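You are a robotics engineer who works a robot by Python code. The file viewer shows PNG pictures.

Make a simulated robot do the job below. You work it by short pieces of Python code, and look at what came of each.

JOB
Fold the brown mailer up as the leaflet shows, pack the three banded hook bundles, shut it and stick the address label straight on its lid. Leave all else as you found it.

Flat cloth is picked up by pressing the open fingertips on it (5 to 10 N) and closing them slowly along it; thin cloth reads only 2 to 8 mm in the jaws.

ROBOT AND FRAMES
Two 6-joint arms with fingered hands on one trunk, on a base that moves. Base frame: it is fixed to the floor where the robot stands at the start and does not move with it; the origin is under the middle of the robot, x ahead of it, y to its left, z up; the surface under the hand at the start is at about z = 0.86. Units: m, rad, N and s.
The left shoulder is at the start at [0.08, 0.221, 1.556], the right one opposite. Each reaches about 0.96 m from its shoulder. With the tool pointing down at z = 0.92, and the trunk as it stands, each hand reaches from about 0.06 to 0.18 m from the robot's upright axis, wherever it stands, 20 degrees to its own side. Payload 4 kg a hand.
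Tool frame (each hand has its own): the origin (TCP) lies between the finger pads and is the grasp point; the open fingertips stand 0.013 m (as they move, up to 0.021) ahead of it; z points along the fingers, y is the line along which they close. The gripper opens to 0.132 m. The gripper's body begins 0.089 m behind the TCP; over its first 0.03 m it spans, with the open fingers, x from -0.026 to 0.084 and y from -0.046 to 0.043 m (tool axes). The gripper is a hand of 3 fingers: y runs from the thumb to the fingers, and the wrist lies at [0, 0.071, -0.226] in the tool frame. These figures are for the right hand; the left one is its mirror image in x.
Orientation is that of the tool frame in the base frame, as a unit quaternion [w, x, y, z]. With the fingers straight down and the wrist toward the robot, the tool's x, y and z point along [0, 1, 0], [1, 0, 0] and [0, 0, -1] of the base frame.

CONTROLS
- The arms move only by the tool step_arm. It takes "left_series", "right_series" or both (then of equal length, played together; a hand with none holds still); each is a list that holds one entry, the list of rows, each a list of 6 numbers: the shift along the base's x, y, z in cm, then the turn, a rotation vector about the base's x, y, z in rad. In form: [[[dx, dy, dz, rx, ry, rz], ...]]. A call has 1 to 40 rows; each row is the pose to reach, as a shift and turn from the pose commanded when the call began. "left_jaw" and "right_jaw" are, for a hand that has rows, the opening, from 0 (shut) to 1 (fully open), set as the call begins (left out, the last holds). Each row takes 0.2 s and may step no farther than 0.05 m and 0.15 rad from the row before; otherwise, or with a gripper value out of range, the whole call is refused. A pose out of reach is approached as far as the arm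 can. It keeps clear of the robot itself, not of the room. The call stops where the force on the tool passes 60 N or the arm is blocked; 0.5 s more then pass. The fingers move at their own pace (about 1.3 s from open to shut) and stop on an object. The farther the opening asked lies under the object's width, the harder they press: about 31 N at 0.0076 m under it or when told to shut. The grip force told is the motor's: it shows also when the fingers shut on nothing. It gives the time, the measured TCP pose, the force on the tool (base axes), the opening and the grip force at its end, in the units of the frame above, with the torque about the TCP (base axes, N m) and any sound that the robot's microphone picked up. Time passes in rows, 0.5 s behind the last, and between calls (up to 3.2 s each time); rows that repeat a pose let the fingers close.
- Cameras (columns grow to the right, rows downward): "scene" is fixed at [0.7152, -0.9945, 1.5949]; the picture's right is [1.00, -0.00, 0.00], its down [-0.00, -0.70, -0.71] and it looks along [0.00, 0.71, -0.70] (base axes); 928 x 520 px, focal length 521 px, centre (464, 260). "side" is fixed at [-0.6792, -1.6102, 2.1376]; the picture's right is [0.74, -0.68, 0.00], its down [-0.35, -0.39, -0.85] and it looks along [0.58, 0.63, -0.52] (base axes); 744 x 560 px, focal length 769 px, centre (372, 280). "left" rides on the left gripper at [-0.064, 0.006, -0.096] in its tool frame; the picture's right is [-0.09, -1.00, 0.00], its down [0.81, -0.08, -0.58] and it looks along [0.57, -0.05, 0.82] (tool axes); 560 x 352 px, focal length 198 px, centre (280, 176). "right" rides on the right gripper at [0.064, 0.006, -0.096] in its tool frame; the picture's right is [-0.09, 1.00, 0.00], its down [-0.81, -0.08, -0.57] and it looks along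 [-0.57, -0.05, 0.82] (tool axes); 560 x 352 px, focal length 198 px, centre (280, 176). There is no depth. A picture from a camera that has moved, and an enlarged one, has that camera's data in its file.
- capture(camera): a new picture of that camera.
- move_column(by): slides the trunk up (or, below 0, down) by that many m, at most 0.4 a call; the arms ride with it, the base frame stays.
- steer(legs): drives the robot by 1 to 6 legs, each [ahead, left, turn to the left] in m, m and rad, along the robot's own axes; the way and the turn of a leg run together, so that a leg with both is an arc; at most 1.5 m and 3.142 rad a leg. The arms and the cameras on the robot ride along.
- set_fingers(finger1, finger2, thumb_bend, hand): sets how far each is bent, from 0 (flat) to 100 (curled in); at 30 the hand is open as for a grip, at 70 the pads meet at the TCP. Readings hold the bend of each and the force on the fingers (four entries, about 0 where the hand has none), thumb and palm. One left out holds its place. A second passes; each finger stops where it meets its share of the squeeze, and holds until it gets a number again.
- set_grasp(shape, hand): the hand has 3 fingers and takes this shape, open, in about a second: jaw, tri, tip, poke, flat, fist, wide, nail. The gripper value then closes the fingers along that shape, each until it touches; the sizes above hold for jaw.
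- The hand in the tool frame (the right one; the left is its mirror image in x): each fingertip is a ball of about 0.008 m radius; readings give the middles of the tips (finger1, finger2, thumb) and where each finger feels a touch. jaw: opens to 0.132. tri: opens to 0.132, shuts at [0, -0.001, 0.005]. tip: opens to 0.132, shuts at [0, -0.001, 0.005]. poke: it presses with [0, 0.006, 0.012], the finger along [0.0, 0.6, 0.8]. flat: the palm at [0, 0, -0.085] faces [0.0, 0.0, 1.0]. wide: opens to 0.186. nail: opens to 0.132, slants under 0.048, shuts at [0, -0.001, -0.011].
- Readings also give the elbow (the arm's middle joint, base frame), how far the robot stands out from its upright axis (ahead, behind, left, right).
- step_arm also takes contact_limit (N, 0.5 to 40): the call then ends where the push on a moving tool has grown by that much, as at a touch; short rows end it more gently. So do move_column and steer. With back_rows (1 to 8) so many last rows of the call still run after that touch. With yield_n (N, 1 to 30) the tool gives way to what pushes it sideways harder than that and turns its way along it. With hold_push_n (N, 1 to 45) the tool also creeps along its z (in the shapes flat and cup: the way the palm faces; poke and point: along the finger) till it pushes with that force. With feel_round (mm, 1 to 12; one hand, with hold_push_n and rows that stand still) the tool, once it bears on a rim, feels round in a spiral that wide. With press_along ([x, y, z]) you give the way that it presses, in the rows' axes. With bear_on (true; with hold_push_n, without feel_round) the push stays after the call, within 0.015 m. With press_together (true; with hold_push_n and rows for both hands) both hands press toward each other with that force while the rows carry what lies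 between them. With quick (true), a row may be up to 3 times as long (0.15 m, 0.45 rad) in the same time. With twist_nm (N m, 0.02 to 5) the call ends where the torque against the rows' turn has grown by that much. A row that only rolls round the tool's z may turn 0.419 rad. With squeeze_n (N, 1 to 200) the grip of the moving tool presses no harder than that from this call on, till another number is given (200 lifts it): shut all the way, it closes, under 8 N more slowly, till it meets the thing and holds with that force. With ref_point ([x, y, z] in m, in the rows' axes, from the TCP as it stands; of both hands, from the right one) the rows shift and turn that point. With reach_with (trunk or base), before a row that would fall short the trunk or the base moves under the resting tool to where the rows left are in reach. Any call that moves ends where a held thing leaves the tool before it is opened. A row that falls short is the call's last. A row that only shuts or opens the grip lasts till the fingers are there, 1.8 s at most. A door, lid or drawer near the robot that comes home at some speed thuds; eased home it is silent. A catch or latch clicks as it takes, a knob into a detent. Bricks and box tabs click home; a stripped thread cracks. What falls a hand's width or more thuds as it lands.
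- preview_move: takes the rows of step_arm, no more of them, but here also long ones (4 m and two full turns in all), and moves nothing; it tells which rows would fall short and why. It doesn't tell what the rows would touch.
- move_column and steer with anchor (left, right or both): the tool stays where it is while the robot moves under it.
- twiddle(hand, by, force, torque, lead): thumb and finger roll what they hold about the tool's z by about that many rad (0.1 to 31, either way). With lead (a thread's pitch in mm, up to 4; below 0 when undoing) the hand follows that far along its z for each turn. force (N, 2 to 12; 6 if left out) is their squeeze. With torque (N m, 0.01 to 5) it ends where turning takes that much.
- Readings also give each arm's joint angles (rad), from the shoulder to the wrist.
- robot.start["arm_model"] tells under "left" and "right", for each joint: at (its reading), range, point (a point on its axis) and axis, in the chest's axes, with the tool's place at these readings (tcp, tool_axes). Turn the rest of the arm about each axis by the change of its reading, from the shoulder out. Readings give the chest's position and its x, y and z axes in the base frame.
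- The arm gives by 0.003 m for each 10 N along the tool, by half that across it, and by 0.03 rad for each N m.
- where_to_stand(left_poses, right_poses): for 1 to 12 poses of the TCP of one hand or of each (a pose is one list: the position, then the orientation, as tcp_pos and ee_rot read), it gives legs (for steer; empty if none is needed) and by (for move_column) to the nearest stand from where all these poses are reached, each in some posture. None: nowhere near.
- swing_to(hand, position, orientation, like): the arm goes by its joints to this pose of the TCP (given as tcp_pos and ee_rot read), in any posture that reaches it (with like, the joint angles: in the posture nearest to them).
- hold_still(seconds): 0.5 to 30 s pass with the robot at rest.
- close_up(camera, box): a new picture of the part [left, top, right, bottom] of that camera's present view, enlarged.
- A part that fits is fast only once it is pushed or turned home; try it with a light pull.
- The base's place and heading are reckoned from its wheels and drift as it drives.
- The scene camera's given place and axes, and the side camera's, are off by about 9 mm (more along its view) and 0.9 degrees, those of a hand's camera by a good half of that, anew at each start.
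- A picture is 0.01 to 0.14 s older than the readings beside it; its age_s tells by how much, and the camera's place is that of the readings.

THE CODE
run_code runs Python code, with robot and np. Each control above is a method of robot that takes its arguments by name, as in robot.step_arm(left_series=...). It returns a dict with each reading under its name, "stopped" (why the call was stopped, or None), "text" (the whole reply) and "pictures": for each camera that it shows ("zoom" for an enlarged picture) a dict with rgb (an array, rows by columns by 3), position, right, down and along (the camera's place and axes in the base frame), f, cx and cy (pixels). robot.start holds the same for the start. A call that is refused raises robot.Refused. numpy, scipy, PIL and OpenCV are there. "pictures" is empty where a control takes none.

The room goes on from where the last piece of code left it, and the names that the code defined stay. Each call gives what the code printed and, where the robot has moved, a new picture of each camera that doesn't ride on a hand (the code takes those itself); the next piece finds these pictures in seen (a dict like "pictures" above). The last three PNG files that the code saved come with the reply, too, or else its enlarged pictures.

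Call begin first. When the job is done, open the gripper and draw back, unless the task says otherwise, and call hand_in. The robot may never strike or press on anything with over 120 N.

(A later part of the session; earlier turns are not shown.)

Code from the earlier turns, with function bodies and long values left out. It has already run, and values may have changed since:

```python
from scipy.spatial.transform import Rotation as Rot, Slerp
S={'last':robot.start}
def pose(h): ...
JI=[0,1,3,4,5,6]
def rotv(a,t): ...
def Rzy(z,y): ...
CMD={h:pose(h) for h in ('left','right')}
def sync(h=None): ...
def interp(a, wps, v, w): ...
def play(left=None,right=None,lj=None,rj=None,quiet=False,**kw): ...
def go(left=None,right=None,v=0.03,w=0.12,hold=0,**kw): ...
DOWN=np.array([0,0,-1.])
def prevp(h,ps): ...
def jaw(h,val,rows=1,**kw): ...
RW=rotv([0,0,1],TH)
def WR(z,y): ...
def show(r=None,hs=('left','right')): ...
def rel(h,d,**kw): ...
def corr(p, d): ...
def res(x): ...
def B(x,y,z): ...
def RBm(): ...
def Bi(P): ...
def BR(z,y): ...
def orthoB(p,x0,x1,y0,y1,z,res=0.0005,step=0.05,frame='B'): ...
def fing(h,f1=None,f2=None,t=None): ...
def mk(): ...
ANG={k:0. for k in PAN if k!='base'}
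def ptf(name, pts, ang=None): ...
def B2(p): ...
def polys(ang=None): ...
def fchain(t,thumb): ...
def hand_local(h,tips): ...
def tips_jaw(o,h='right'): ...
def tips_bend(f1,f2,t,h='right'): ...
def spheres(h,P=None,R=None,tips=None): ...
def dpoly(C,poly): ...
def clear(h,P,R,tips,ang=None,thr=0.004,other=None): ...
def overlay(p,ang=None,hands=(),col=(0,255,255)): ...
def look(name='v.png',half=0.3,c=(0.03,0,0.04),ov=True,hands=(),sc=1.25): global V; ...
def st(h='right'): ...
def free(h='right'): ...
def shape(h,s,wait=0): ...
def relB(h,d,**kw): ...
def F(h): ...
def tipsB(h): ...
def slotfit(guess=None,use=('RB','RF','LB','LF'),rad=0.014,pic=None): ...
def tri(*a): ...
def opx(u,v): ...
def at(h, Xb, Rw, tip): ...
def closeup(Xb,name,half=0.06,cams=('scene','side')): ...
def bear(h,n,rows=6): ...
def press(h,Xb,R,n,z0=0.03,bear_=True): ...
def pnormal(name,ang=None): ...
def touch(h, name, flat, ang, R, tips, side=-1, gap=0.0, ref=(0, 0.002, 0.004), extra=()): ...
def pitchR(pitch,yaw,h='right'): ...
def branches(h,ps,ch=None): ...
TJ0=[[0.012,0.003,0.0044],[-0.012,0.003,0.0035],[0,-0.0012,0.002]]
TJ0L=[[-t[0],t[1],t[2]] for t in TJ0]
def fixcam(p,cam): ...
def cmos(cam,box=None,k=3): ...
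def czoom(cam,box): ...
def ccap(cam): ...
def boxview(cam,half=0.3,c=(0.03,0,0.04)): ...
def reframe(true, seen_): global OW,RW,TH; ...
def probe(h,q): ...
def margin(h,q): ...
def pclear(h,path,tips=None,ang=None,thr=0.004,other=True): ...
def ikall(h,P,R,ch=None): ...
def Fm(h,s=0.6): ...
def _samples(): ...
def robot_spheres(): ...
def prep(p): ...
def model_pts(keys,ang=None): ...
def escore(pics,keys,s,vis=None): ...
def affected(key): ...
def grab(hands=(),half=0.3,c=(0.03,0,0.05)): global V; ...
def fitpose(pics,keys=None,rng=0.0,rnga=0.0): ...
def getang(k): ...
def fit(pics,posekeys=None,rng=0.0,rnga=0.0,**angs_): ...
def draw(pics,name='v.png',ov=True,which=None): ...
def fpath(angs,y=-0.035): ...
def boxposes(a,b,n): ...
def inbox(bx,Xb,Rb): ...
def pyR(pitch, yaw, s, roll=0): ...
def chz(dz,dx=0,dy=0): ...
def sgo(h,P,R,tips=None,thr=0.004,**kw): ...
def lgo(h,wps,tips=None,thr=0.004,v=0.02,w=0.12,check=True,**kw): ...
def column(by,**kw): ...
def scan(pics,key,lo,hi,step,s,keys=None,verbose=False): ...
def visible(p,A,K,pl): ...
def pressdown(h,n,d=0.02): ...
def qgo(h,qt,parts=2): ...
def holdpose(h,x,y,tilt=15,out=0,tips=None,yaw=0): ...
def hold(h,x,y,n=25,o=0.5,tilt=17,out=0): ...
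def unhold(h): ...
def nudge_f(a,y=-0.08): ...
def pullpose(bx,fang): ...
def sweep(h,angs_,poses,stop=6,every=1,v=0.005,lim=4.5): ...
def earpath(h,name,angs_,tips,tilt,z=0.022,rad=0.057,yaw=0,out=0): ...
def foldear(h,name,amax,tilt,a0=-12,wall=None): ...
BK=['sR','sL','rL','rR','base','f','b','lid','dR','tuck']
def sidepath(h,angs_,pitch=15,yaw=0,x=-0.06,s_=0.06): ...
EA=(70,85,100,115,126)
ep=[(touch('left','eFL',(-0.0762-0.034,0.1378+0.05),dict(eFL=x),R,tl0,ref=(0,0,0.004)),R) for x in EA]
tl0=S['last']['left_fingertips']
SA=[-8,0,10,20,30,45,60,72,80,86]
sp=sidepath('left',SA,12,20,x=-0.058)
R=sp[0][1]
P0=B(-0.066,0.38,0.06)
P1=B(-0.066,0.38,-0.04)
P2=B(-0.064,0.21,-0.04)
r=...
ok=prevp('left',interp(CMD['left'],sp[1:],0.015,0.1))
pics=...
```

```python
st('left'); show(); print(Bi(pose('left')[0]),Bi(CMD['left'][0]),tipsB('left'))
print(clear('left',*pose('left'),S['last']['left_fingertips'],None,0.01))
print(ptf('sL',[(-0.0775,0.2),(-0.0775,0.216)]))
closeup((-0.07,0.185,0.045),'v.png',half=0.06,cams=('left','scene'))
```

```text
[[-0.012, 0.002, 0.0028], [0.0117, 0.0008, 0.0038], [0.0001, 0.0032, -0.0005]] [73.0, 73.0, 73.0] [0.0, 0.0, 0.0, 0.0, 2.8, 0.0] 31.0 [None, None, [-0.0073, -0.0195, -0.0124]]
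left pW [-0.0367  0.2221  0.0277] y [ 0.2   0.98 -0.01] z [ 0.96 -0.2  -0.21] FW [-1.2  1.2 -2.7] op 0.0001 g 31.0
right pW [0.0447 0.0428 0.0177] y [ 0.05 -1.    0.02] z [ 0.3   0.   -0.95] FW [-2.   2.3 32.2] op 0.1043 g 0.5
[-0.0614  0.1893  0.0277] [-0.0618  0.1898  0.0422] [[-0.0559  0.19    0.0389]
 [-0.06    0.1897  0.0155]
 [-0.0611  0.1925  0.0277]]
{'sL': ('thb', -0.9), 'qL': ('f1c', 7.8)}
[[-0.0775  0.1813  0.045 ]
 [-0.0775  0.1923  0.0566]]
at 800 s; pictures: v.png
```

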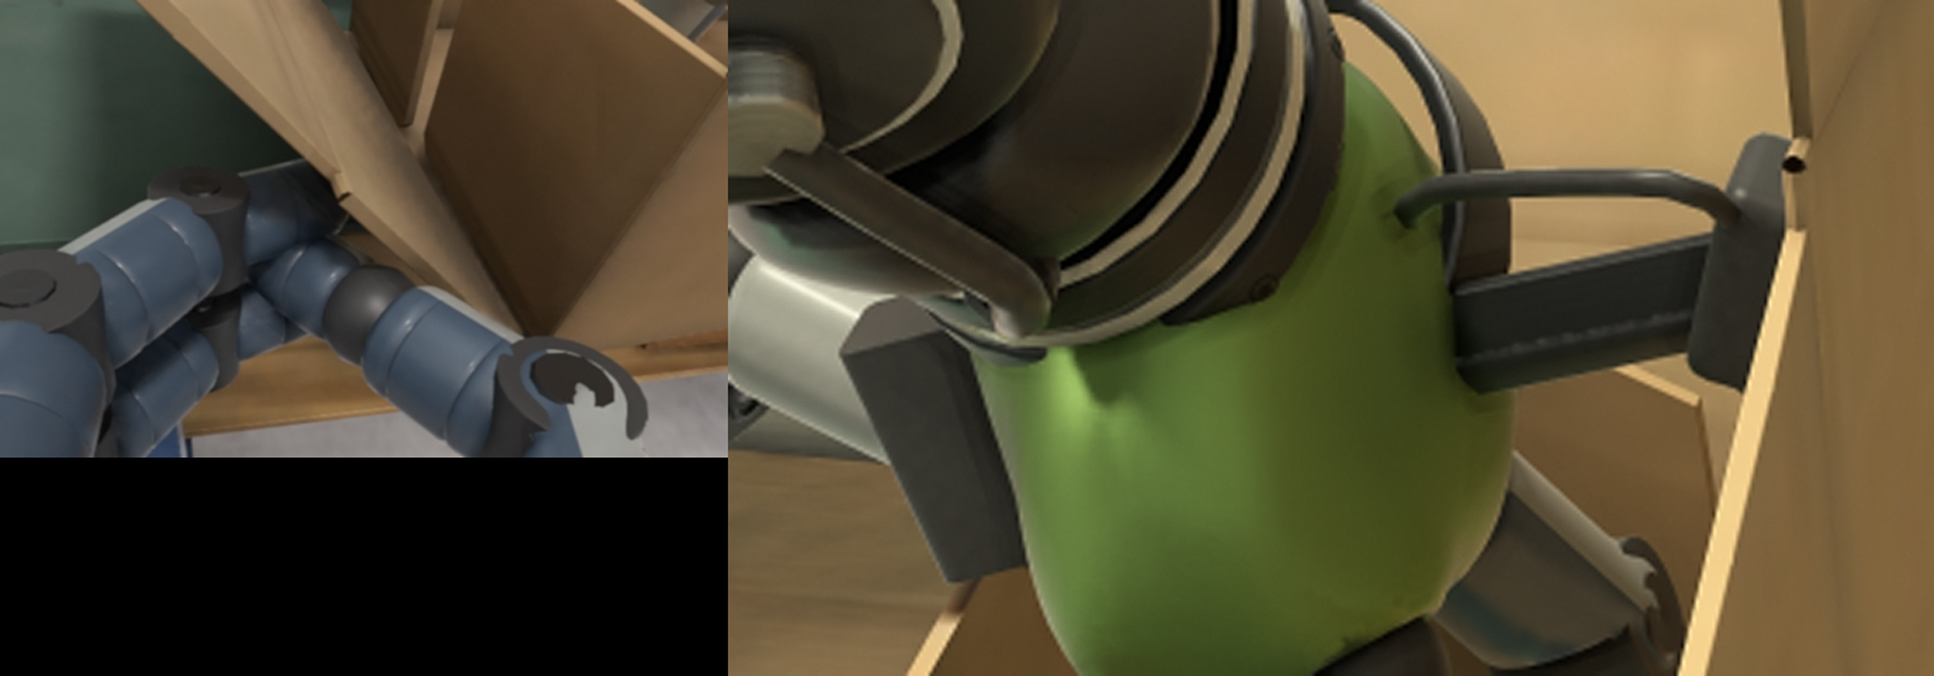

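```python
print(S['last']['text'])
for h in ('left','right'): print(h,(pose(h)[0]-CMD[h][0])@RW,Rot.from_matrix(pose(h)[1]@CMD[h][1].T).as_rotvec())
```

```text
time: 800.3
left_tcp_pos: [0.4713, 0.4139, 0.8877]
left_ee_rot: [0.618, 0.147, 0.763, -0.123]
left_force: [-1.0, 1.4, -2.7]
left_mean force: [-1.15, 1.28, -2.76]
left_ft_torque: [0.04, -0.06, -0.07]
left_opening: 0.0001
left_grip_force: 31.0
left_shape: jaw
left_bend: [73.0, 73.0, 73.0]
left_finger forces: [0.0, 0.0, 0.0, 0.0, 2.8, 0.0]
left_fingertips: [[-0.012, 0.002, 0.0028], [0.0117, 0.0008, 0.0038], [0.0001, 0.0032, -0.0005]]
left_touch: [-, -, [-0.0073, -0.0195, -0.0124]]
left_joint angles: [0.459, -0.302, 0.0, 1.45, 1.506, -1.33, -0.258]
left_elbow: [0.0115, 0.4799, 1.1109]
right_tcp_pos: [0.5192, 0.2229, 0.8777]
right_ee_rot: [0.017, 0.987, -0.061, 0.15]
right_force: [-1.6, 2.6, 32.2]
right_mean force: [-1.08, 2.41, 31.62]
right_still pressing with: 32
right_ft_torque: [-0.69, 0.36, -0.11]
right_opening: 0.1043
right_grip_force: 0.5
right_shape: jaw
right_bend: [39.0, 36.0, 38.0]
right_finger forces: [0.0, 21.2, 0.1, 0.0, 10.2, 0.0]
right_fingertips: [[0.0124, 0.0604, 0.0069], [-0.0115, 0.065, 0.0025], [0.0002, -0.0627, 0.0041]]
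right_touch: [-, [-0.0163, 0.0691, 0.0103], [-0.0055, -0.0688, 0.0123]]
right_joint angles: [-0.396, 0.192, 0.0, 1.419, 0.6, -1.162, 1.684]
right_elbow: [0.1102, 0.0876, 1.1208]
left joints allow a turn about the tool's z of: [4.014, -1.571]
trunk travel left (down, up): [-0.73, 0.11]
robot x, y, heading: [-0.0352, 0.2991, -0.179]
stands out: [0.609, 0.29, 0.378, 0.313]
chest position: [-0.0377, 0.3005, 1.4777]
chest axes: [[0.984, -0.1783, 0.0014], [0.1783, 0.984, -0.0009], [-0.0013, 0.0012, 1.0]]
left [ 0.0004 -0.0005 -0.0145] [-0.0061  0.0009 -0.023 ]
right [ 0.0012 -0.0008 -0.0001] [ 0.0073 -0.0044  0.0032]
at 800 s; pictures: none, as the robot has not moved
```

```python
_play0=play
def play(left=None,right=None,**kw):
    r=_play0(left=left,right=right,**kw)
    for h,s in (('left',left),('right',right)):
        if s:
            P,R_=pose(h); d=np.linalg.norm(P-CMD[h][0]); a=Rot.from_matrix(R_@CMD[h][1].T).magnitude(); f=np.linalg.norm(F(h))
            if f<5 and (d>0.003 or a>0.03): print('  RESYNC',h,((P-CMD[h][0])@RW*1000).round(1),round(a,3)); CMD[h]=(P,R_)
    return r
sync('left')
SA=[60,72,80,86]; sp=sidepath('left',SA,12,20,x=-0.058)
if prevp('left',interp(CMD['left'],sp,0.015,0.1)):
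    sweep('left',SA,sp,stop=7,lim=5)
    ANG['sL']=82; pics=grab(('left',),half=0.3,c=(0,0.1,0.06)); fit(pics,[k for k in BK if k not in('sL','rL')],sL=15,RL=(-10,20),f=5); draw(pics,which=[0,2]); show()
```

```text
left every row is in reach
60:[-2.4, 1.7, -1.7] 72:[-1.2, 1.0, -1.8] 80:[-1.7, 1.4, -0.5] 86:[-2.4, 2.1, -0.9]
{'x': 0.0346, 'y': 0.0358, 'a': 0.0531} {'f': 87.5, 'b': 88.5, 'lid': 0.5, 'eFL': 87.0, 'eBL': 85.0, 'sL': 79.5, 'qL': 2.0, 'rL': 2.0, 'eFR': 88.5, 'eBR': 87.5, 'qR': 2.2, 'rR': 2.2}
left pW [-0.0365  0.1983  0.0605] y [ 0.28  0.96 -0.01] z [ 0.94 -0.27 -0.22] FW [-2.4  2.1 -0.9] op 0.0001 g 31.1
right pW [0.0447 0.0427 0.0177] y [ 0.06 -1.    0.02] z [ 0.3   0.   -0.95] FW [-1.1  2.3 31.5] op 0.1044 g 1.0
at 805 s; pictures: scene, side, v.png
```

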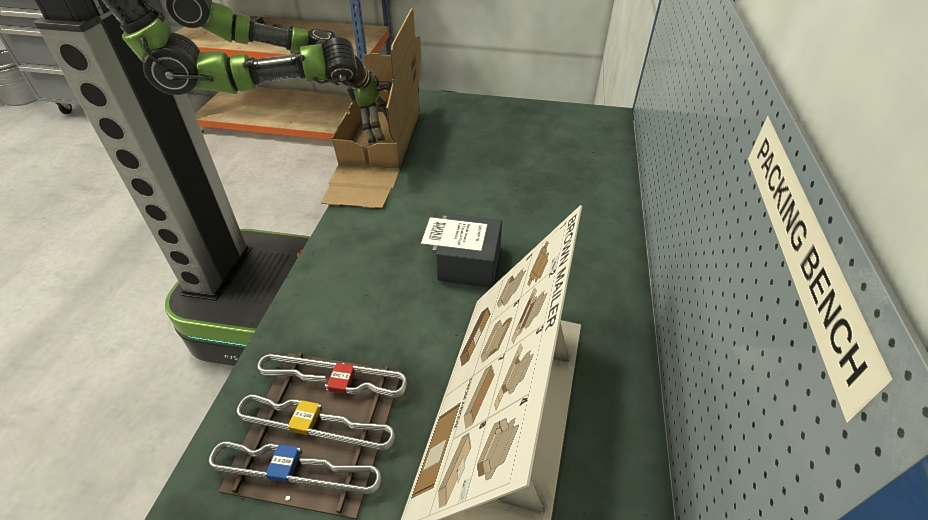

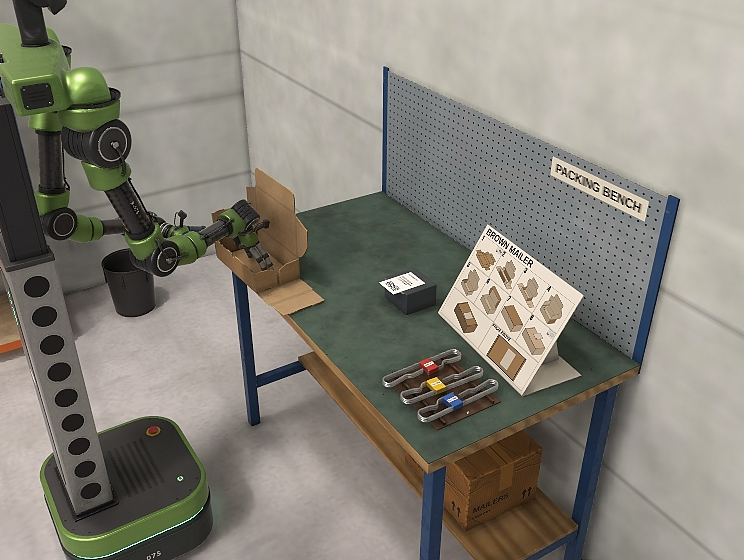

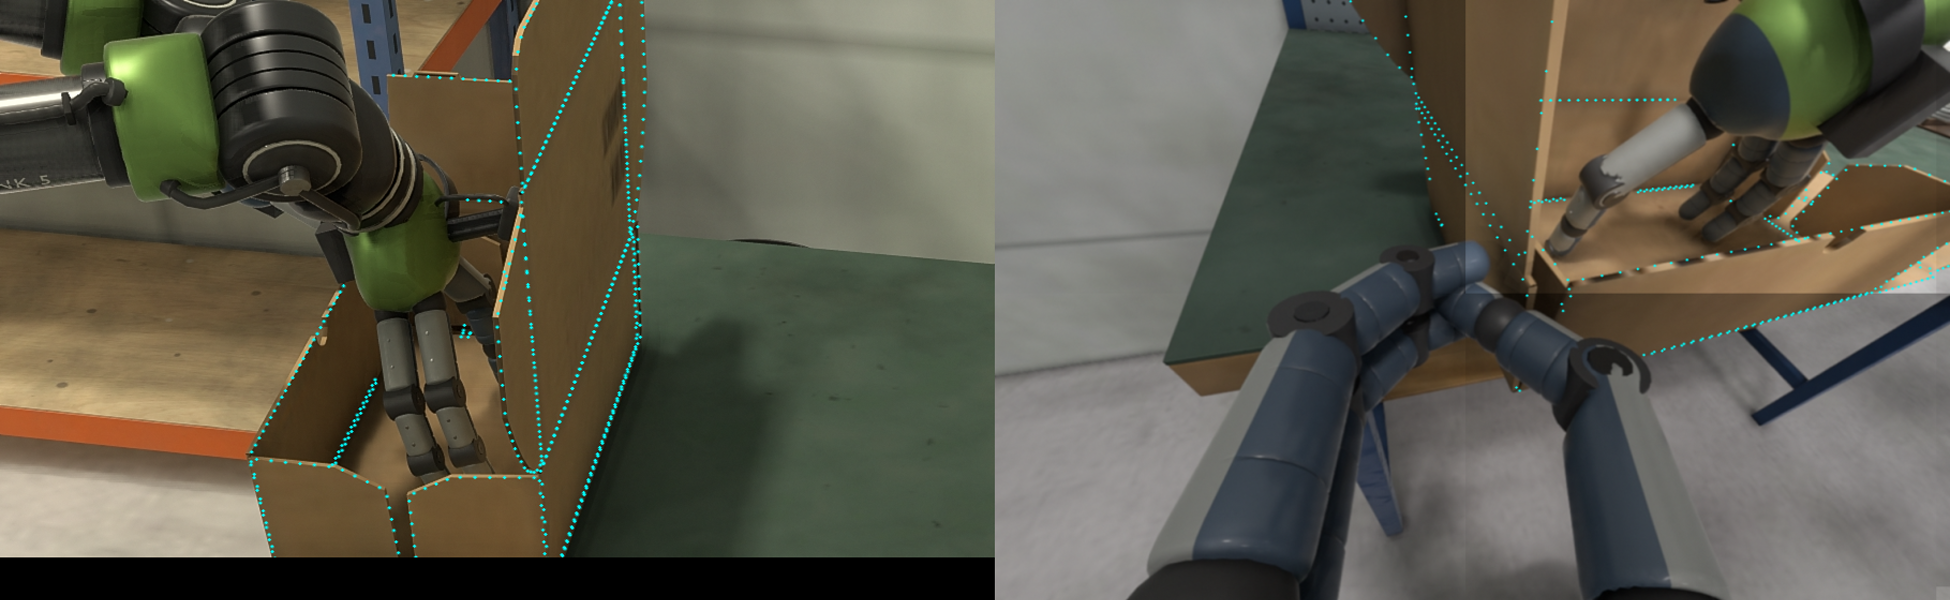

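```python
SA=[91,95,98]; sp=sidepath('left',SA,12,20,x=-0.058)
if prevp('left',interp(CMD['left'],sp,0.015,0.1)):
    sweep('left',SA,sp,stop=5.5,lim=3,v=0.003)
    ANG['sL']=88; pics=grab(('left',),half=0.3,c=(0,0.1,0.06)); fit(pics,[k for k in BK if k not in('sL','rL')],sL=10,RL=(-10,20),f=5); show()
    draw(pics,'v1.png',which=[0,2])
    bk=sidepath('left',[80,65,50,40],12,20,x=-0.058); go(left=bk,v=0.008,quiet=True)
    pics=grab(('left',),half=0.3,c=(0,0.1,0.06)); fit(pics,[k for k in BK if k not in('sL','rL')],sL=(35,85),RL=(-10,20),f=5); draw(pics,which=[0,2]); show()
```

```text
left every row is in reach
  >> stopped in row 3 (left hand): the force on the tool changed by as much as was asked; the commanded pose now lies on the row's line, as far along as the tool got
91:[0.3, 1.0, -0.6] 95:[-1.7, 2.3, 0.2] 98:[-1.5, 1.5, 0.3] STOP
{'x': 0.0347, 'y': 0.0357, 'a': 0.0551} {'f': 88.0, 'b': 88.5, 'lid': 0.5, 'eFL': 87.0, 'eBL': 85.0, 'sL': 87.0, 'qL': 1.8, 'rL': 1.8, 'eFR': 88.5, 'eBR': 87.5, 'qR': 2.2, 'rR': 2.2}
STOPPED: stopped in row 3 (left hand): the force on the tool changed by as much as was asked; the commanded pose now lies on the row's line, as far along as the tool got
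left pW [-0.0376  0.1883  0.0631] y [ 0.29  0.96 -0.01] z [ 0.93 -0.29 -0.21] FW [-1.5  1.5  0.3] op 0.0001 g 31.4
right pW [0.0447 0.0427 0.0177] y [ 0.06 -1.    0.02] z [ 0.3   0.   -0.95] FW [-1.2  2.6 30.5] op 0.1044 g 0.4
{'x': 0.0345, 'y': 0.0361, 'a': 0.0522} {'f': 87.5, 'b': 88.5, 'lid': 0.5, 'eFL': 87.0, 'eBL': 85.0, 'sL': 68.0, 'qL': -3.2, 'rL': -3.2, 'eFR': 88.5, 'eBR': 87.5, 'qR': 2.2, 'rR': 2.2}
left pW [-0.0378  0.2301  0.0209] y [ 0.1  1.  -0. ] z [ 0.97 -0.1  -0.21] FW [ 0.9 -0.3 -0.3] op 0.0001 g 30.5
right pW [0.0447 0.0427 0.0176] y [ 0.06 -1.    0.02] z [ 0.3   0.   -0.95] FW [-0.6  2.4 32.4] op 0.1044 g 0.6
at 816 s; pictures: scene, side, v1.png, v.png
```

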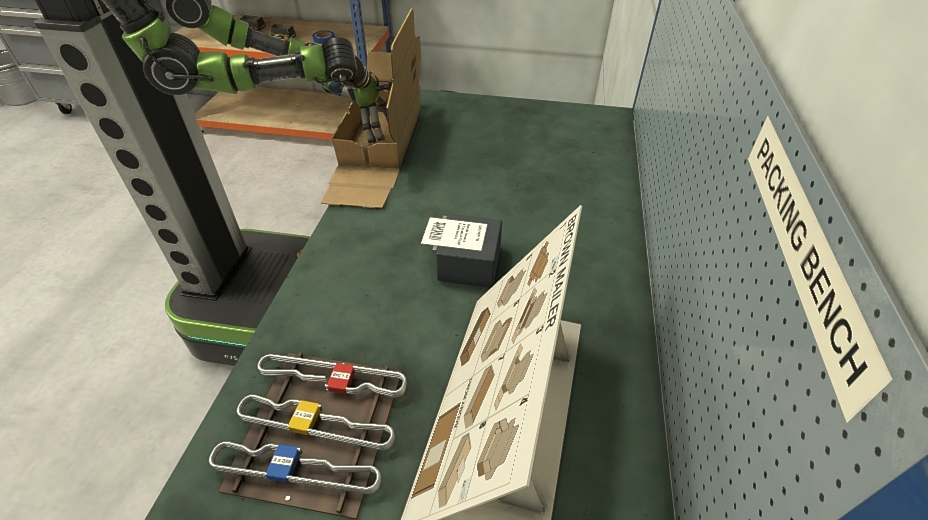

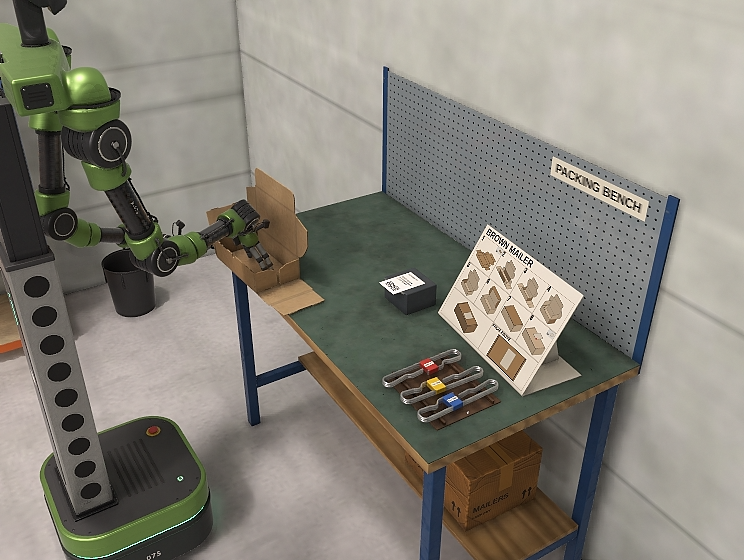

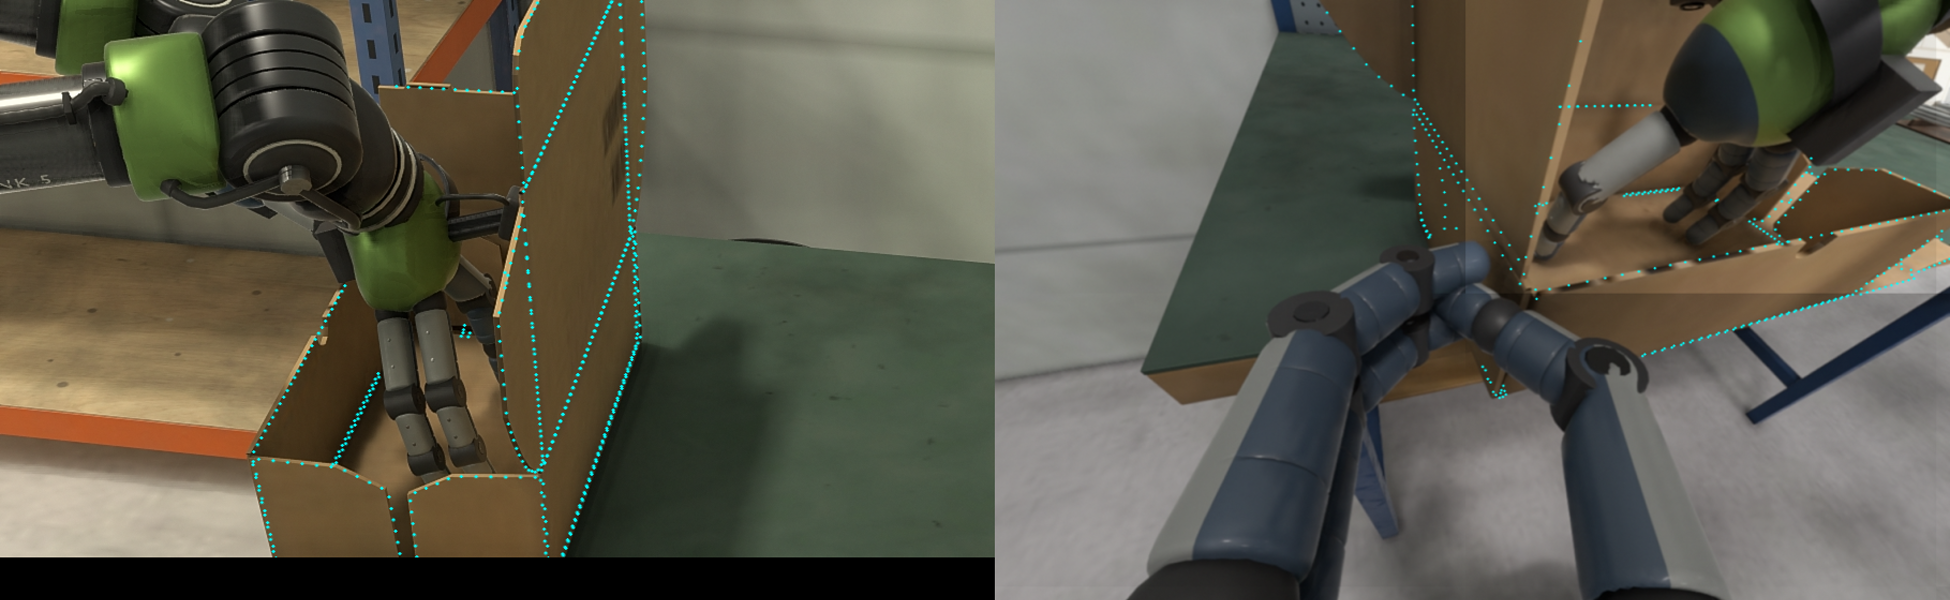

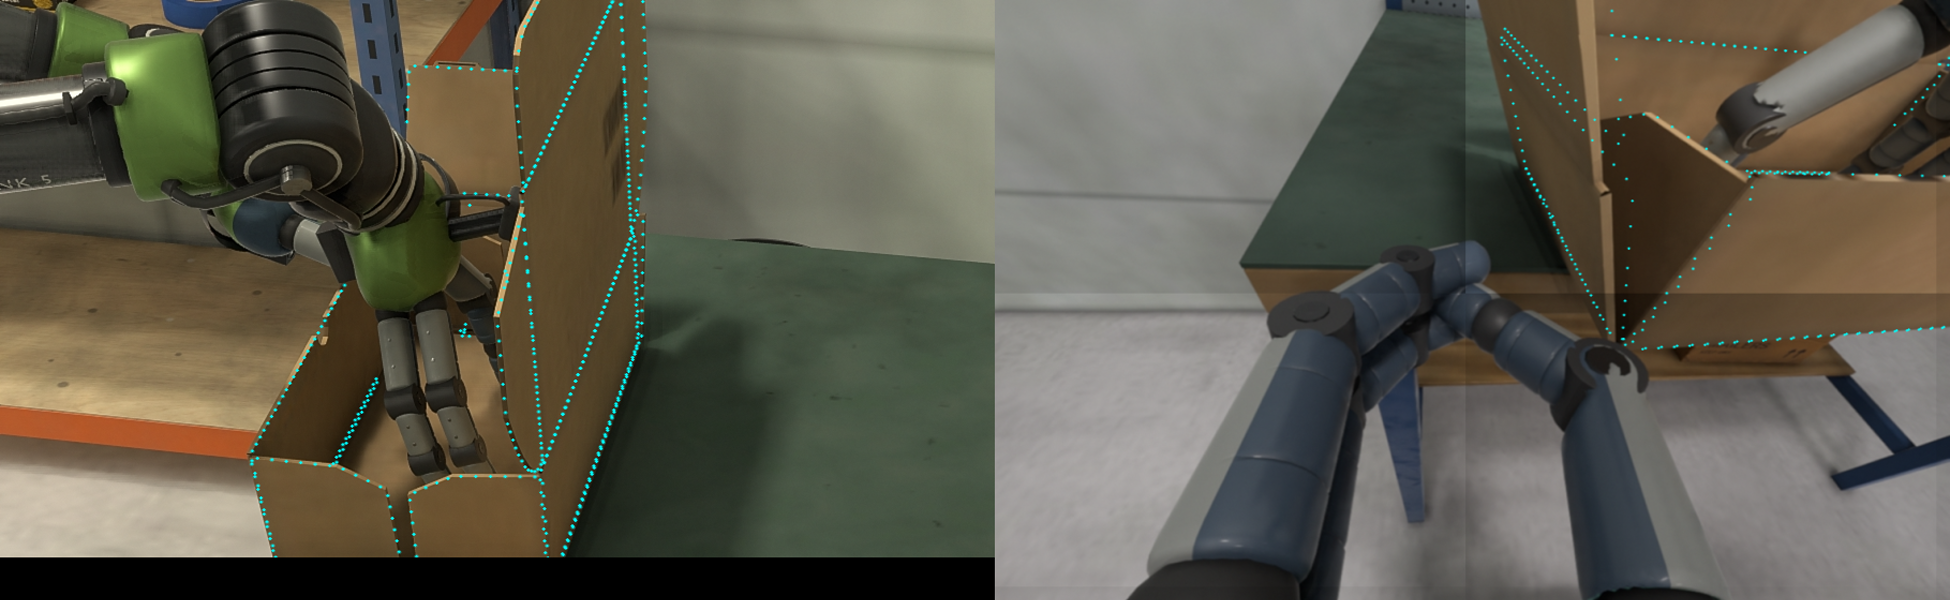

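```python
ANG.update(qL=2,rL=2,sL=62); fit(pics,[],sL=8)
r=lgo('left',[(B(-0.10,0.25,0.03),None),(B(-0.11,0.29,0.12),None)],quiet=True)
if r is not None: r=sgo('left',B(-0.10,0.27,0.22),BR((0.3,0,-1),(0,1,0)))
if r is not None: r=unhold('right')
if r is not None: r=lgo('right',[(B(-0.05,0.0,0.16),None),(B(-0.06,-0.25,0.16),None)])
pics=grab((),half=0.3,c=(0,0,0.06)); fit(pics,BK,f=5,b=5); draw(pics)
```

```text
{'x': 0.0345, 'y': 0.0361, 'a': 0.0522} {'f': 87.5, 'b': 88.5, 'lid': 0.5, 'eFL': 87.0, 'eBL': 85.0, 'sL': 68.0, 'qL': 2, 'rL': 2, 'eFR': 88.5, 'eBR': 87.5, 'qR': 2.2, 'rR': 2.2}
left hand would fall short: row 8, 9 (row 8: the arm would meet the robot's body; short by 0.012 m and 0.0 rad; the last pose is in reach with the trunk moved by 0.05 m; with reach_with the robot looks for a place from which the rows are in reach)
left fingertips at the last pose, as now bent (base 
{'x': 0.0348, 'y': 0.0356, 'a': 0.0512} {'f': 87.5, 'b': 88.5, 'lid': 0.5, 'eFL': 87.0, 'eBL': 85.0, 'sL': 68.0, 'qL': 2, 'rL': 2, 'eFR': 88.5, 'eBR': 87.5, 'qR': 2.2, 'rR': 2.2}
at 818 s; pictures: scene, side, v.png
```

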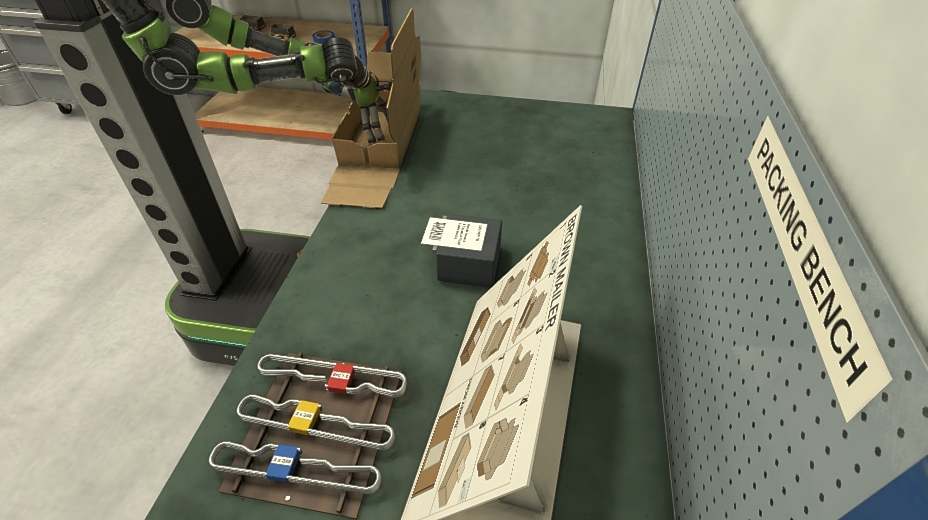

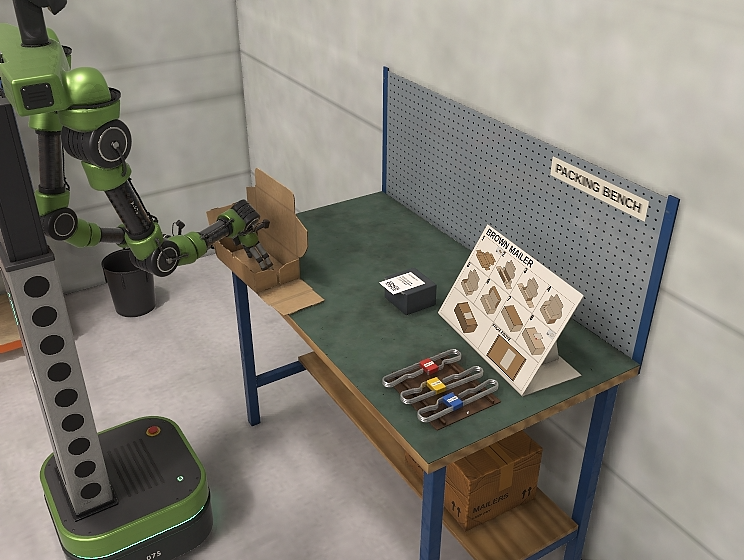

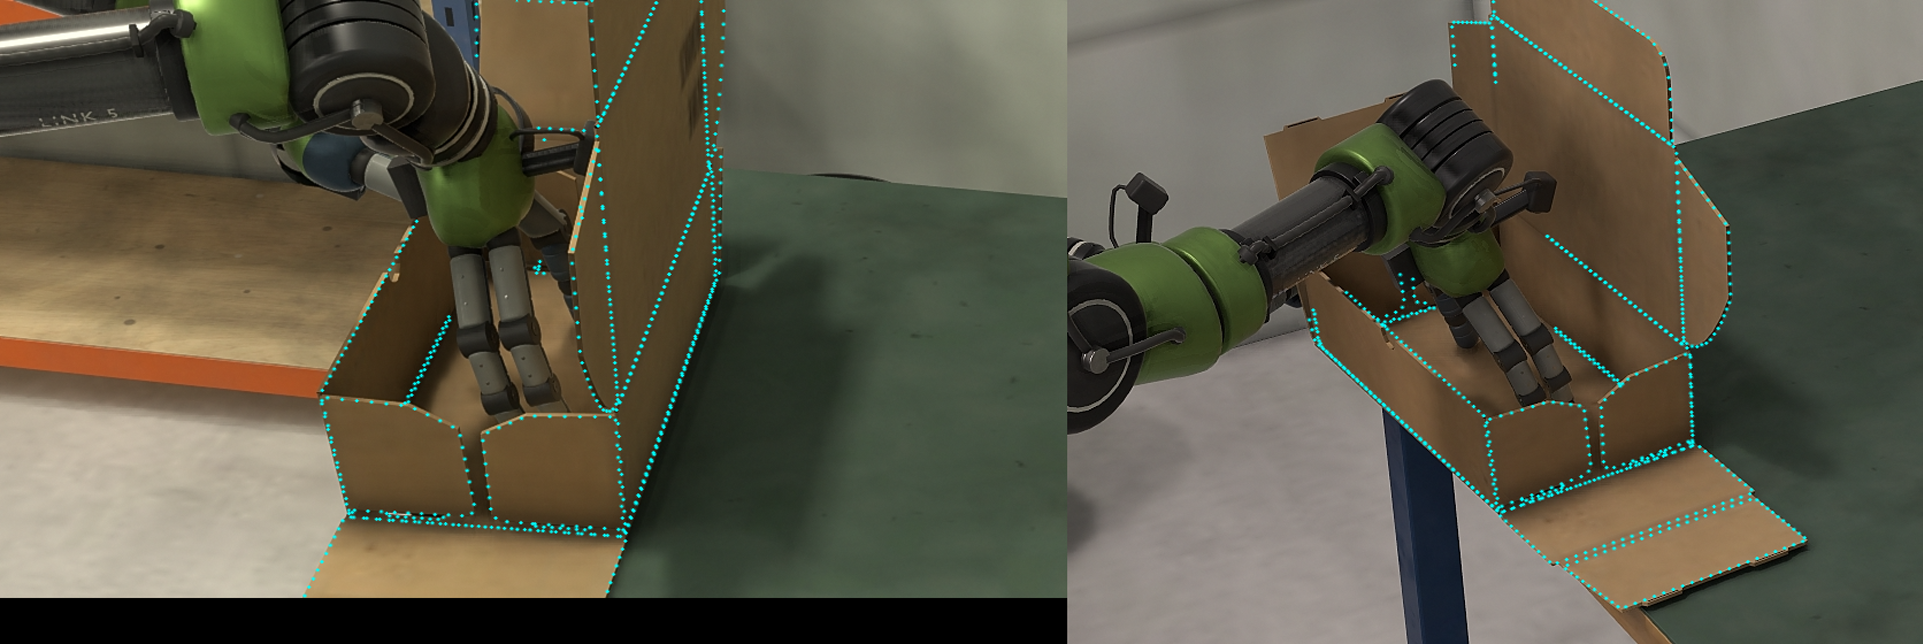

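```python
ANG.update(qL=2,rL=2,sL=63)
r=lgo('left',[(B(-0.065,0.30,0.04),None),(B(-0.06,0.36,0.12),None)],quiet=True)
if r is not None: r=sgo('left',B(-0.04,0.33,0.22),BR((0.3,0,-1),(0,1,0)))
if r is not None: r=unhold('right')
if r is not None: r=lgo('right',[(B(-0.05,0.0,0.16),None),(B(-0.06,-0.25,0.16),None)])
pics=grab(('left',),half=0.3,c=(0,0,0.06)); fit(pics,[k for k in BK if k not in('sL','rL')],f=5,b=5,sL=10); draw(pics)
```

```text
no IK
{'x': 0.0347, 'y': 0.0353, 'a': 0.0521} {'f': 87.5, 'b': 88.5, 'lid': 0.5, 'eFL': 87.0, 'eBL': 85.0, 'sL': 62.5, 'qL': 2, 'rL': 2, 'eFR': 88.5, 'eBR': 87.5, 'qR': 2.2, 'rR': 2.2}
at 825 s; pictures: scene, side, v.png
```

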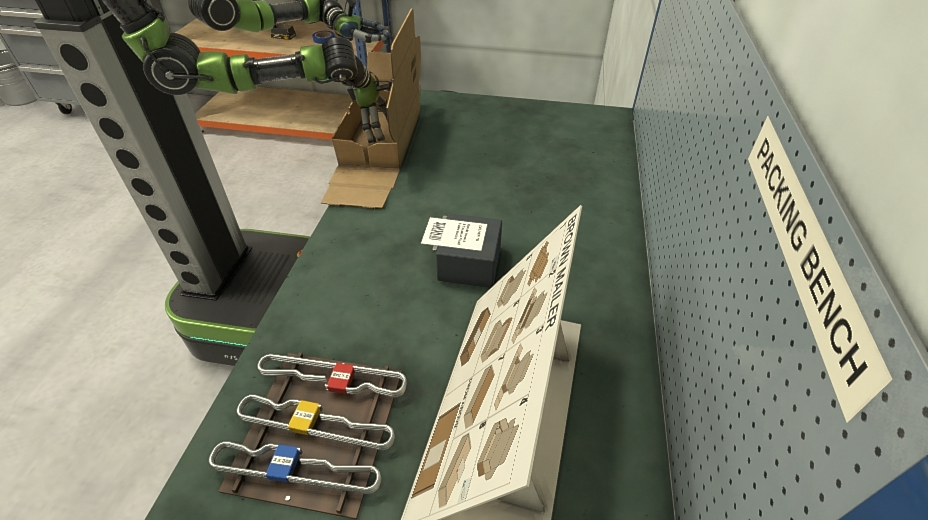

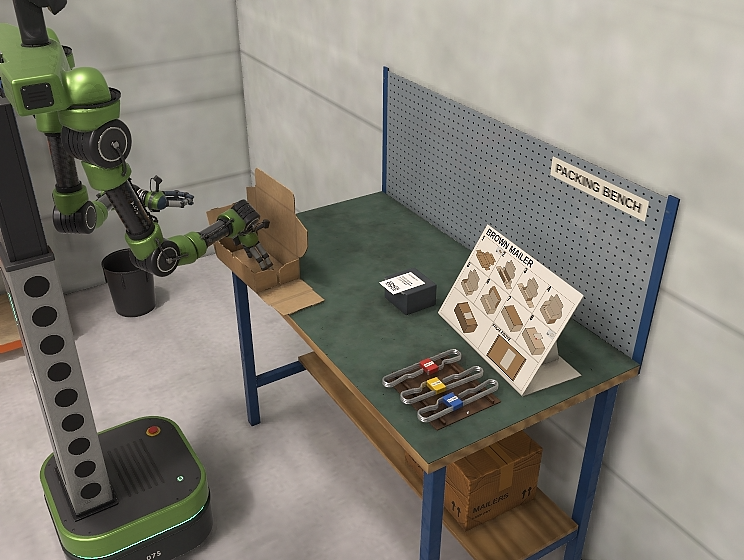

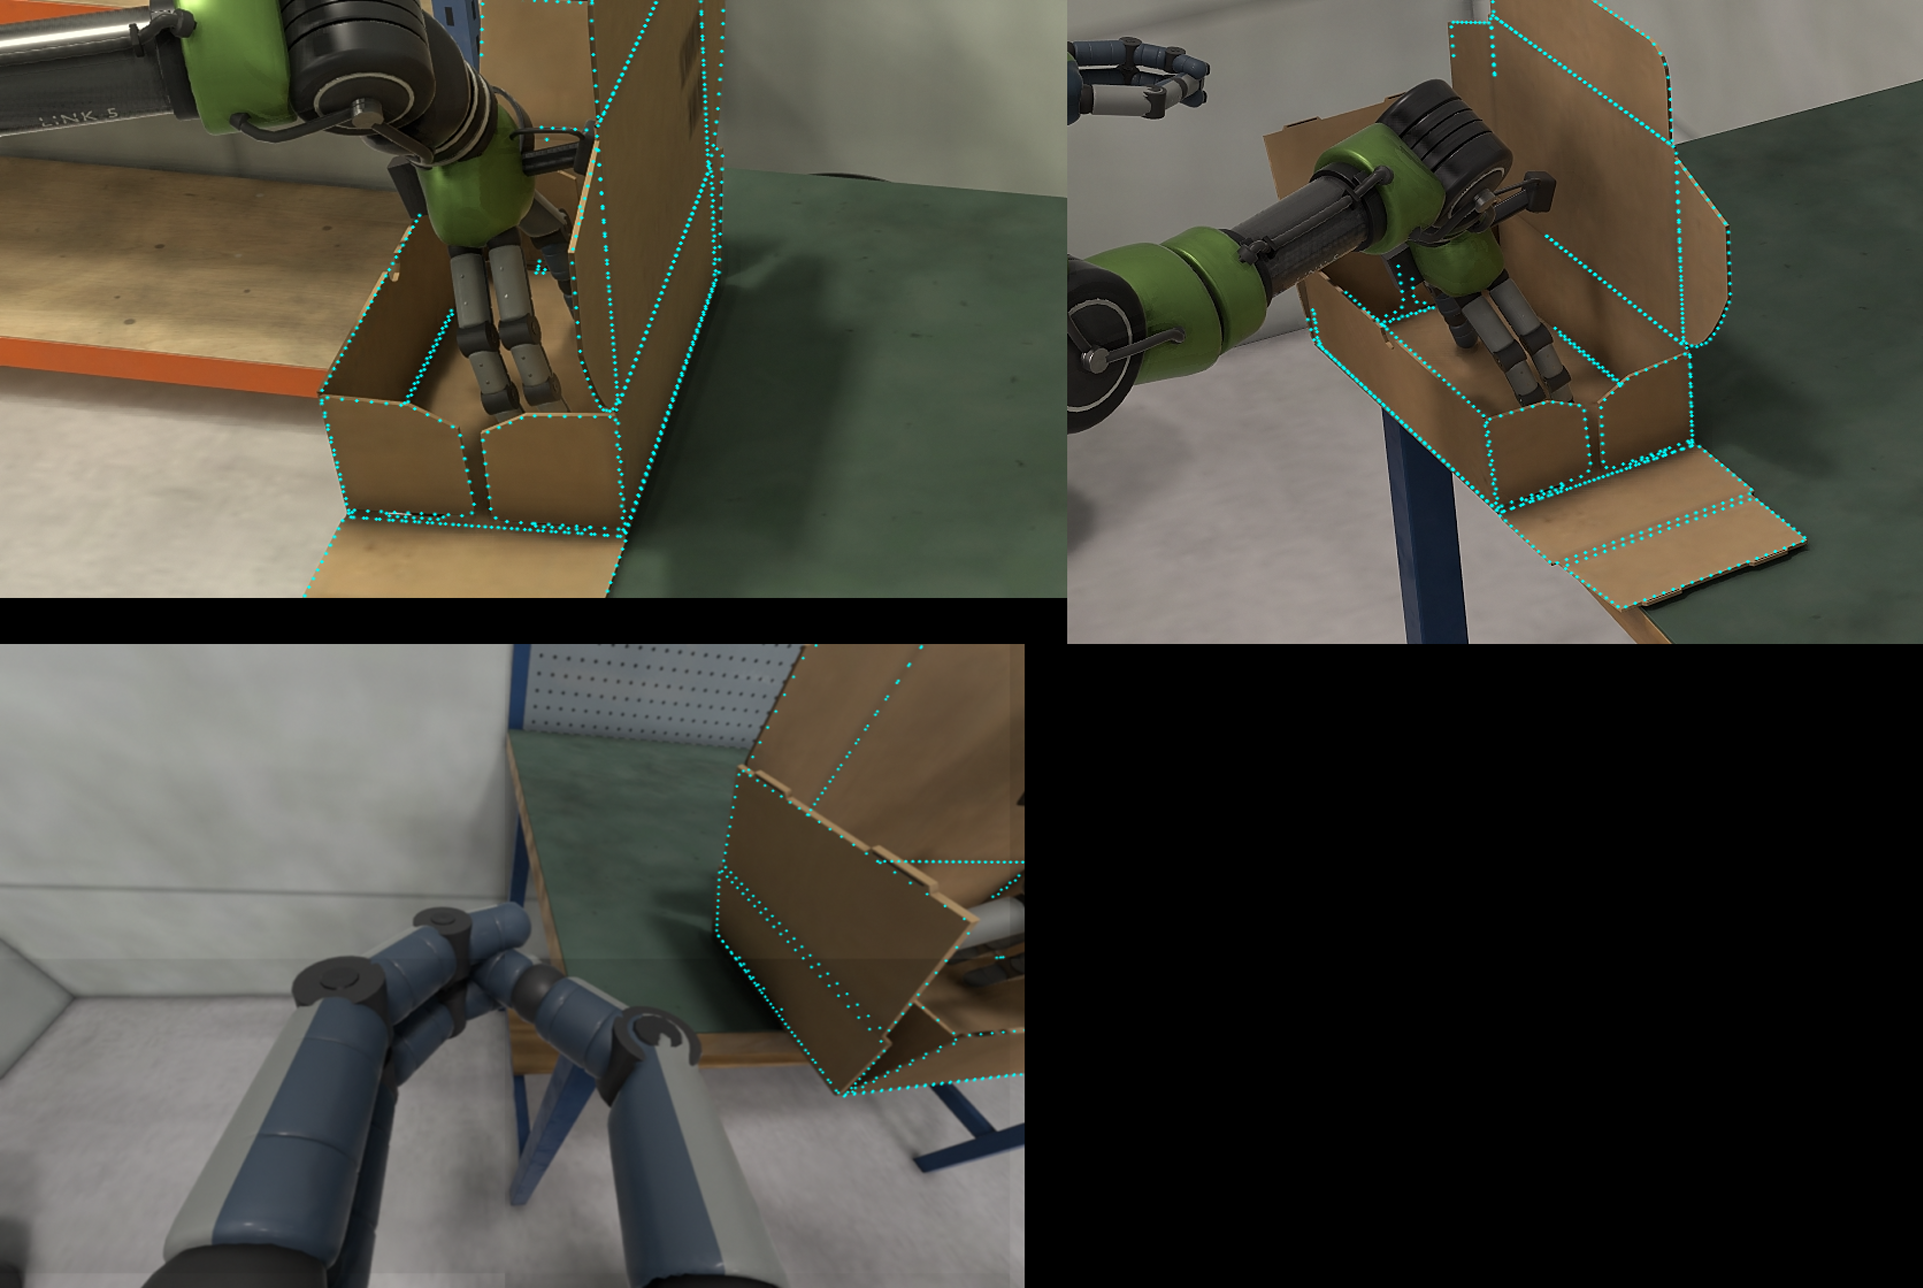

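```python
def sidepath(h,angs_,pitch=15,yaw=0,x=-0.06,s_=0.06,y0=0):
    n='L' if h=='left' else 'R'; sg=1 if h=='left' else -1; tj=TJ0L if h=='left' else TJ0; out=[]
    for a in angs_:
        R=pitchR(pitch,-sg*np.interp(a,[0,90],[y0,yaw]),h); xx=x if np.isscalar(x) else np.interp(a,[20,50],x)
        out.append((touch(h,'s'+n,(xx,sg*(0.14+s_)),{'s'+n:a},R,tj,extra=('q'+n,'r'+n)),R))
    return out
SA=[-8,0,10,20,30,45,60,72,80,86,92]
for pitch,yaw,y0 in ((12,20,0),(10,25,10),(5,25,10)):
    sp=sidepath('right',SA,pitch,yaw,x=(-0.065,-0.058),y0=y0); print(pitch,yaw,y0,[clear('right',*p,TJ0,{'sR':a},0.008).get('table') for a,p in zip(SA,sp)][:5])
    branches('right',sp)
def rollpose(h,sa,phi,x=-0.005,rho=0.045,zf=None,o=None,lean=None,tilt=15,gapf=0.0):
    # thumb tip on the inner flap's outer face; fingers on (or clear of) the outer wall
    n='L' if h=='left' else 'R'; sg=1 if h=='left' else -1; ang={'s'+n:sa,'q'+n:phi/2,'r'+n:phi/2}
    T=ptf('r'+n,[(x,sg*(0.2228+rho),-0.0095)],ang)[0]
    if zf is not None:
        Fp=np.array([x,sg*(0.1495+gapf),zf]); dv=Fp-T; d=np.linalg.norm(dv); o=(d-0.017)/0.132; lean=np.degrees(np.arctan2(-dv[2],sg*dv[1]))
    R=RBm()@rotv([1,0,0],-sg*np.radians(lean))@rotv([0,1,0],-np.radians(tilt))@Rzy(DOWN,(0,sg,0))
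    tips=tips_jaw(o,h); return (B(*T)-R@np.array(tips[2]),R),o,lean,tips,ang
ROLL=[(55,0,dict(o=0.45,lean=50)),(70,0,dict(o=0.45,lean=50)),(90,0,dict(o=0.45,lean=50)),(90,20,dict(o=0.45,lean=48)),(90,40,dict(o=0.45,lean=46)),(90,60,dict(o=0.45,lean=44)),(90,75,dict(zf=0.055)),(90,90,dict(zf=0.055)),(90,105,dict(zf=0.053)),(90,120,dict(zf=0.05)),(90,135,dict(zf=0.048)),(90,150,dict(zf=0.043)),(90,165,dict(zf=0.037)),(90,180,dict(zf=0.0325))]
hp=holdpose('left',0.012,0.04,17,0,tips_jaw(0.8,'left')); oth=spheres('left',*hp,tips_jaw(0.8,'left'))
print('hold',clear('left',*hp,tips_jaw(0.8,'left'),None,0.008)); branches('left',[hp])
rp=[]
for sa,phi,k in ROLL:
    p,o,lean,tips,ang=rollpose('right',sa,phi,**k); rp.append(p)
    print(sa,phi,round(o,2),round(lean),Bi(p[0]),clear('right',*p,tips,ang,0.006,oth),clear('left',*hp,tips_jaw(0.8,'left'),ang,0.01).get('rR'))
branches('right',rp)
```

```text
12 20 0 [None, None, None, None, None]
  start [ 0.21 -0.24  1.17  1.81 -0.99 -0.51] end [ 0.3  -0.26  1.53  1.46 -1.37 -0.14] margin 0.1 bad []
  start [ 0.21 -0.24  1.18 -1.33  0.99  2.63] end [ 0.3  -0.26  1.53 -1.68  1.37  3.01] margin -0.0 bad []
10 25 10 [None, None, None, None, None]
  start [ 0.36 -0.15  1.07  1.63 -1.27 -0.52] end [ 0.33 -0.21  1.46  1.46 -1.49 -0.19] margin 0.16 bad []
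  start [ 0.36 -0.15  1.08 -1.51  1.27  2.62] end [ 0.33 -0.21  1.46 -1.68  1.49  2.95] margin 0.05 bad []
5 25 10 [None, None, None, None, None]
  start [ 0.36 -0.11  0.96  1.71 -1.32 -0.67] end [ 0.34 -0.19  1.38  1.52 -1.51 -0.32] margin 0.18 bad []
  start [ 0.36 -0.11  0.96 -1.43  1.32  2.47] end [ 0.34 -0.19  1.38 -1.62  1.51  2.83] margin 0.18 bad []
hold {'base': ('f2c', 0.0), 'table': ('f2c', 3.0)}
  start [-0.23  0.12  1.51 -2.51  1.22 -1.49] end [-0.23  0.12  1.51 -2.51  1.22 -1.49] margin 0.35 bad []
  start [-0.23  0.12  1.51  0.63 -1.22  1.65] end [-0.23  0.12  1.51  0.63 -1.22  1.65] margin 0.49 bad []
55 0 0.45 50 [-0.006  -0.2489  0.0736] {'rR': ('thb', -4.3)} None
70 0 0.45 50 [-0.006  -0.2205  0.0912] {'rR': ('thc', -0.5)} None
90 0 0.45 50 [-0.006  -0.1773  0.1021] {'rR': ('thc', -0.5)} None
90 20 0.45 48 [-0.006  -0.1611  0.1036] {'rR': ('thc', -0.5)} None
90 40 0.45 46 [-0.006  -0.1457  0.0993] {'rR': ('thc', -0.5)} None
90 60 0.45 44 [-0.006  -0.1329  0.09  ] {'eFR': ('f2c', 5.6), 'sR': ('f2c', 5.0), 'rR': ('thc', -0.5)} None
90 75 0.43 42 [-0.006  -0.1251  0.0819] {'eFR': ('f2c', -2.1), 'eBR': ('f1c', 0.5), 'sR': ('f2c', -2.7), 'rR': ('thc', -0.5)} None
90 90 0.4 32 [-0.006  -0.1223  0.0764] {'eFR': ('f2c', -1.6), 'eBR': ('f1c', 0.2), 'sR': ('f2c', -2.1), 'rR': ('thc', -0.5)} None
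90 105 0.37 23 [-0.006  -0.1211  0.0694] {'eFR': ('f2c', -1.0), 'eBR': ('f1c', -0.1), 'sR': ('f2c', -1.6), 'rR': ('thc', -0.5)} None
90 120 0.34 16 [-0.006  -0.1215  0.0619] {'eFR': ('f2c', -0.5), 'eBR': ('f1c', -0.3), 'sR': ('f2c', -1.1), 'rR': ('thc', -0.5)} None
90 135 0.29 7 [-0.006  -0.1233  0.0553] {'eFR': ('f2c', 0.1), 'eBR': ('f1c', -0.6), 'sR': ('f2c', -0.5), 'rR': ('thc', -0.5)} None
90 150 0.23 2 [-0.006  -0.1268  0.0479] {'eFR': ('f2c', 0.4), 'eBR': ('f1c', -0.8), 'sR': ('f2c', -0.2), 'rR': ('thc', -0.5)} None
90 165 0.15 1 [-0.006  -0.1315  0.041 ] {'eFR': ('f2c', 0.6), 'eBR': ('f1c', -0.9), 'sR': ('f2c', -0.0), 'rR': ('thc', -0.5)} None
90 180 0.07 0 [-0.006  -0.1371  0.0364] {'eFR': ('f2c', 0.6), 'eBR': ('f1c', -0.9), 'sR': ('f2c', -0.0), 'rR': ('thc', -0.5)} None
  start [ 0.48  0.37  0.94 -1.64  1.9  -2.  ] end [-0.06  0.11  1.58 -2.44  1.46 -1.65] margin 0.11 bad []
  start [ 0.48  0.37  0.94  1.5  -1.9   1.14] end [-0.06  0.11  1.58  0.7  -1.46  1.49] margin 0.11 bad []
at 825 s; pictures: none, as the robot has not moved
```

```python
r=unhold('right')
if r is not None: r=lgo('right',[(B(-0.04,0.0,0.15),None),(B(-0.05,-0.27,0.15),None)])
R45=pitchR(50,-10,'left')
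if r is not None: r=sgo('left',B(-0.03,0.33,0.20),R45)
if r is not None: r=lgo('left',[(B(-0.01,0.10,0.20),R45)])
pics=grab(('left','right'),half=0.3,c=(0,0,0.06)); fit(pics,[k for k in BK if k not in('sL','rL')],f=5,b=5,sL=6,lid=5); draw(pics)
```

```text
RESYNC right [  0.5  -2.3 -16.1] 0.022
right pW [-0.0038 -0.239   0.1488] y [ 0.06 -1.    0.  ] z [ 0.29  0.02 -0.96] FW [-0.7  0.4  0. ] op 0.1069 g 0.2
  RESYNC right [-2.6 -2.1 -1.2] 0.003
left pW [-0.0081  0.3598  0.2001] y [0.12 0.99 0.  ] z [ 0.63 -0.08 -0.77] FW [ 0.2  0.2 -0.1] op 0.0001 g 31.6
  RESYNC left [ 4.3 -3.5  0.1] 0.006
left pW [0.0169 0.1378 0.2   ] y [ 0.12  0.99 -0.  ] z [ 0.64 -0.08 -0.76] FW [-0.7  1.  -0.5] op 0.0001 g 31.1
  RESYNC left [-2.6  3.1  0. ] 0.004
{'x': 0.0342, 'y': 0.0363, 'a': 0.0561} {'f': 87.5, 'b': 88.5, 'lid': 0.5, 'eFL': 87.0, 'eBL': 85.0, 'sL': 62.5, 'qL': 2, 'rL': 2, 'eFR': 88.5, 'eBR': 87.5, 'qR': 2.2, 'rR': 2.2}
at 843 s; pictures: scene, side, v.png
```

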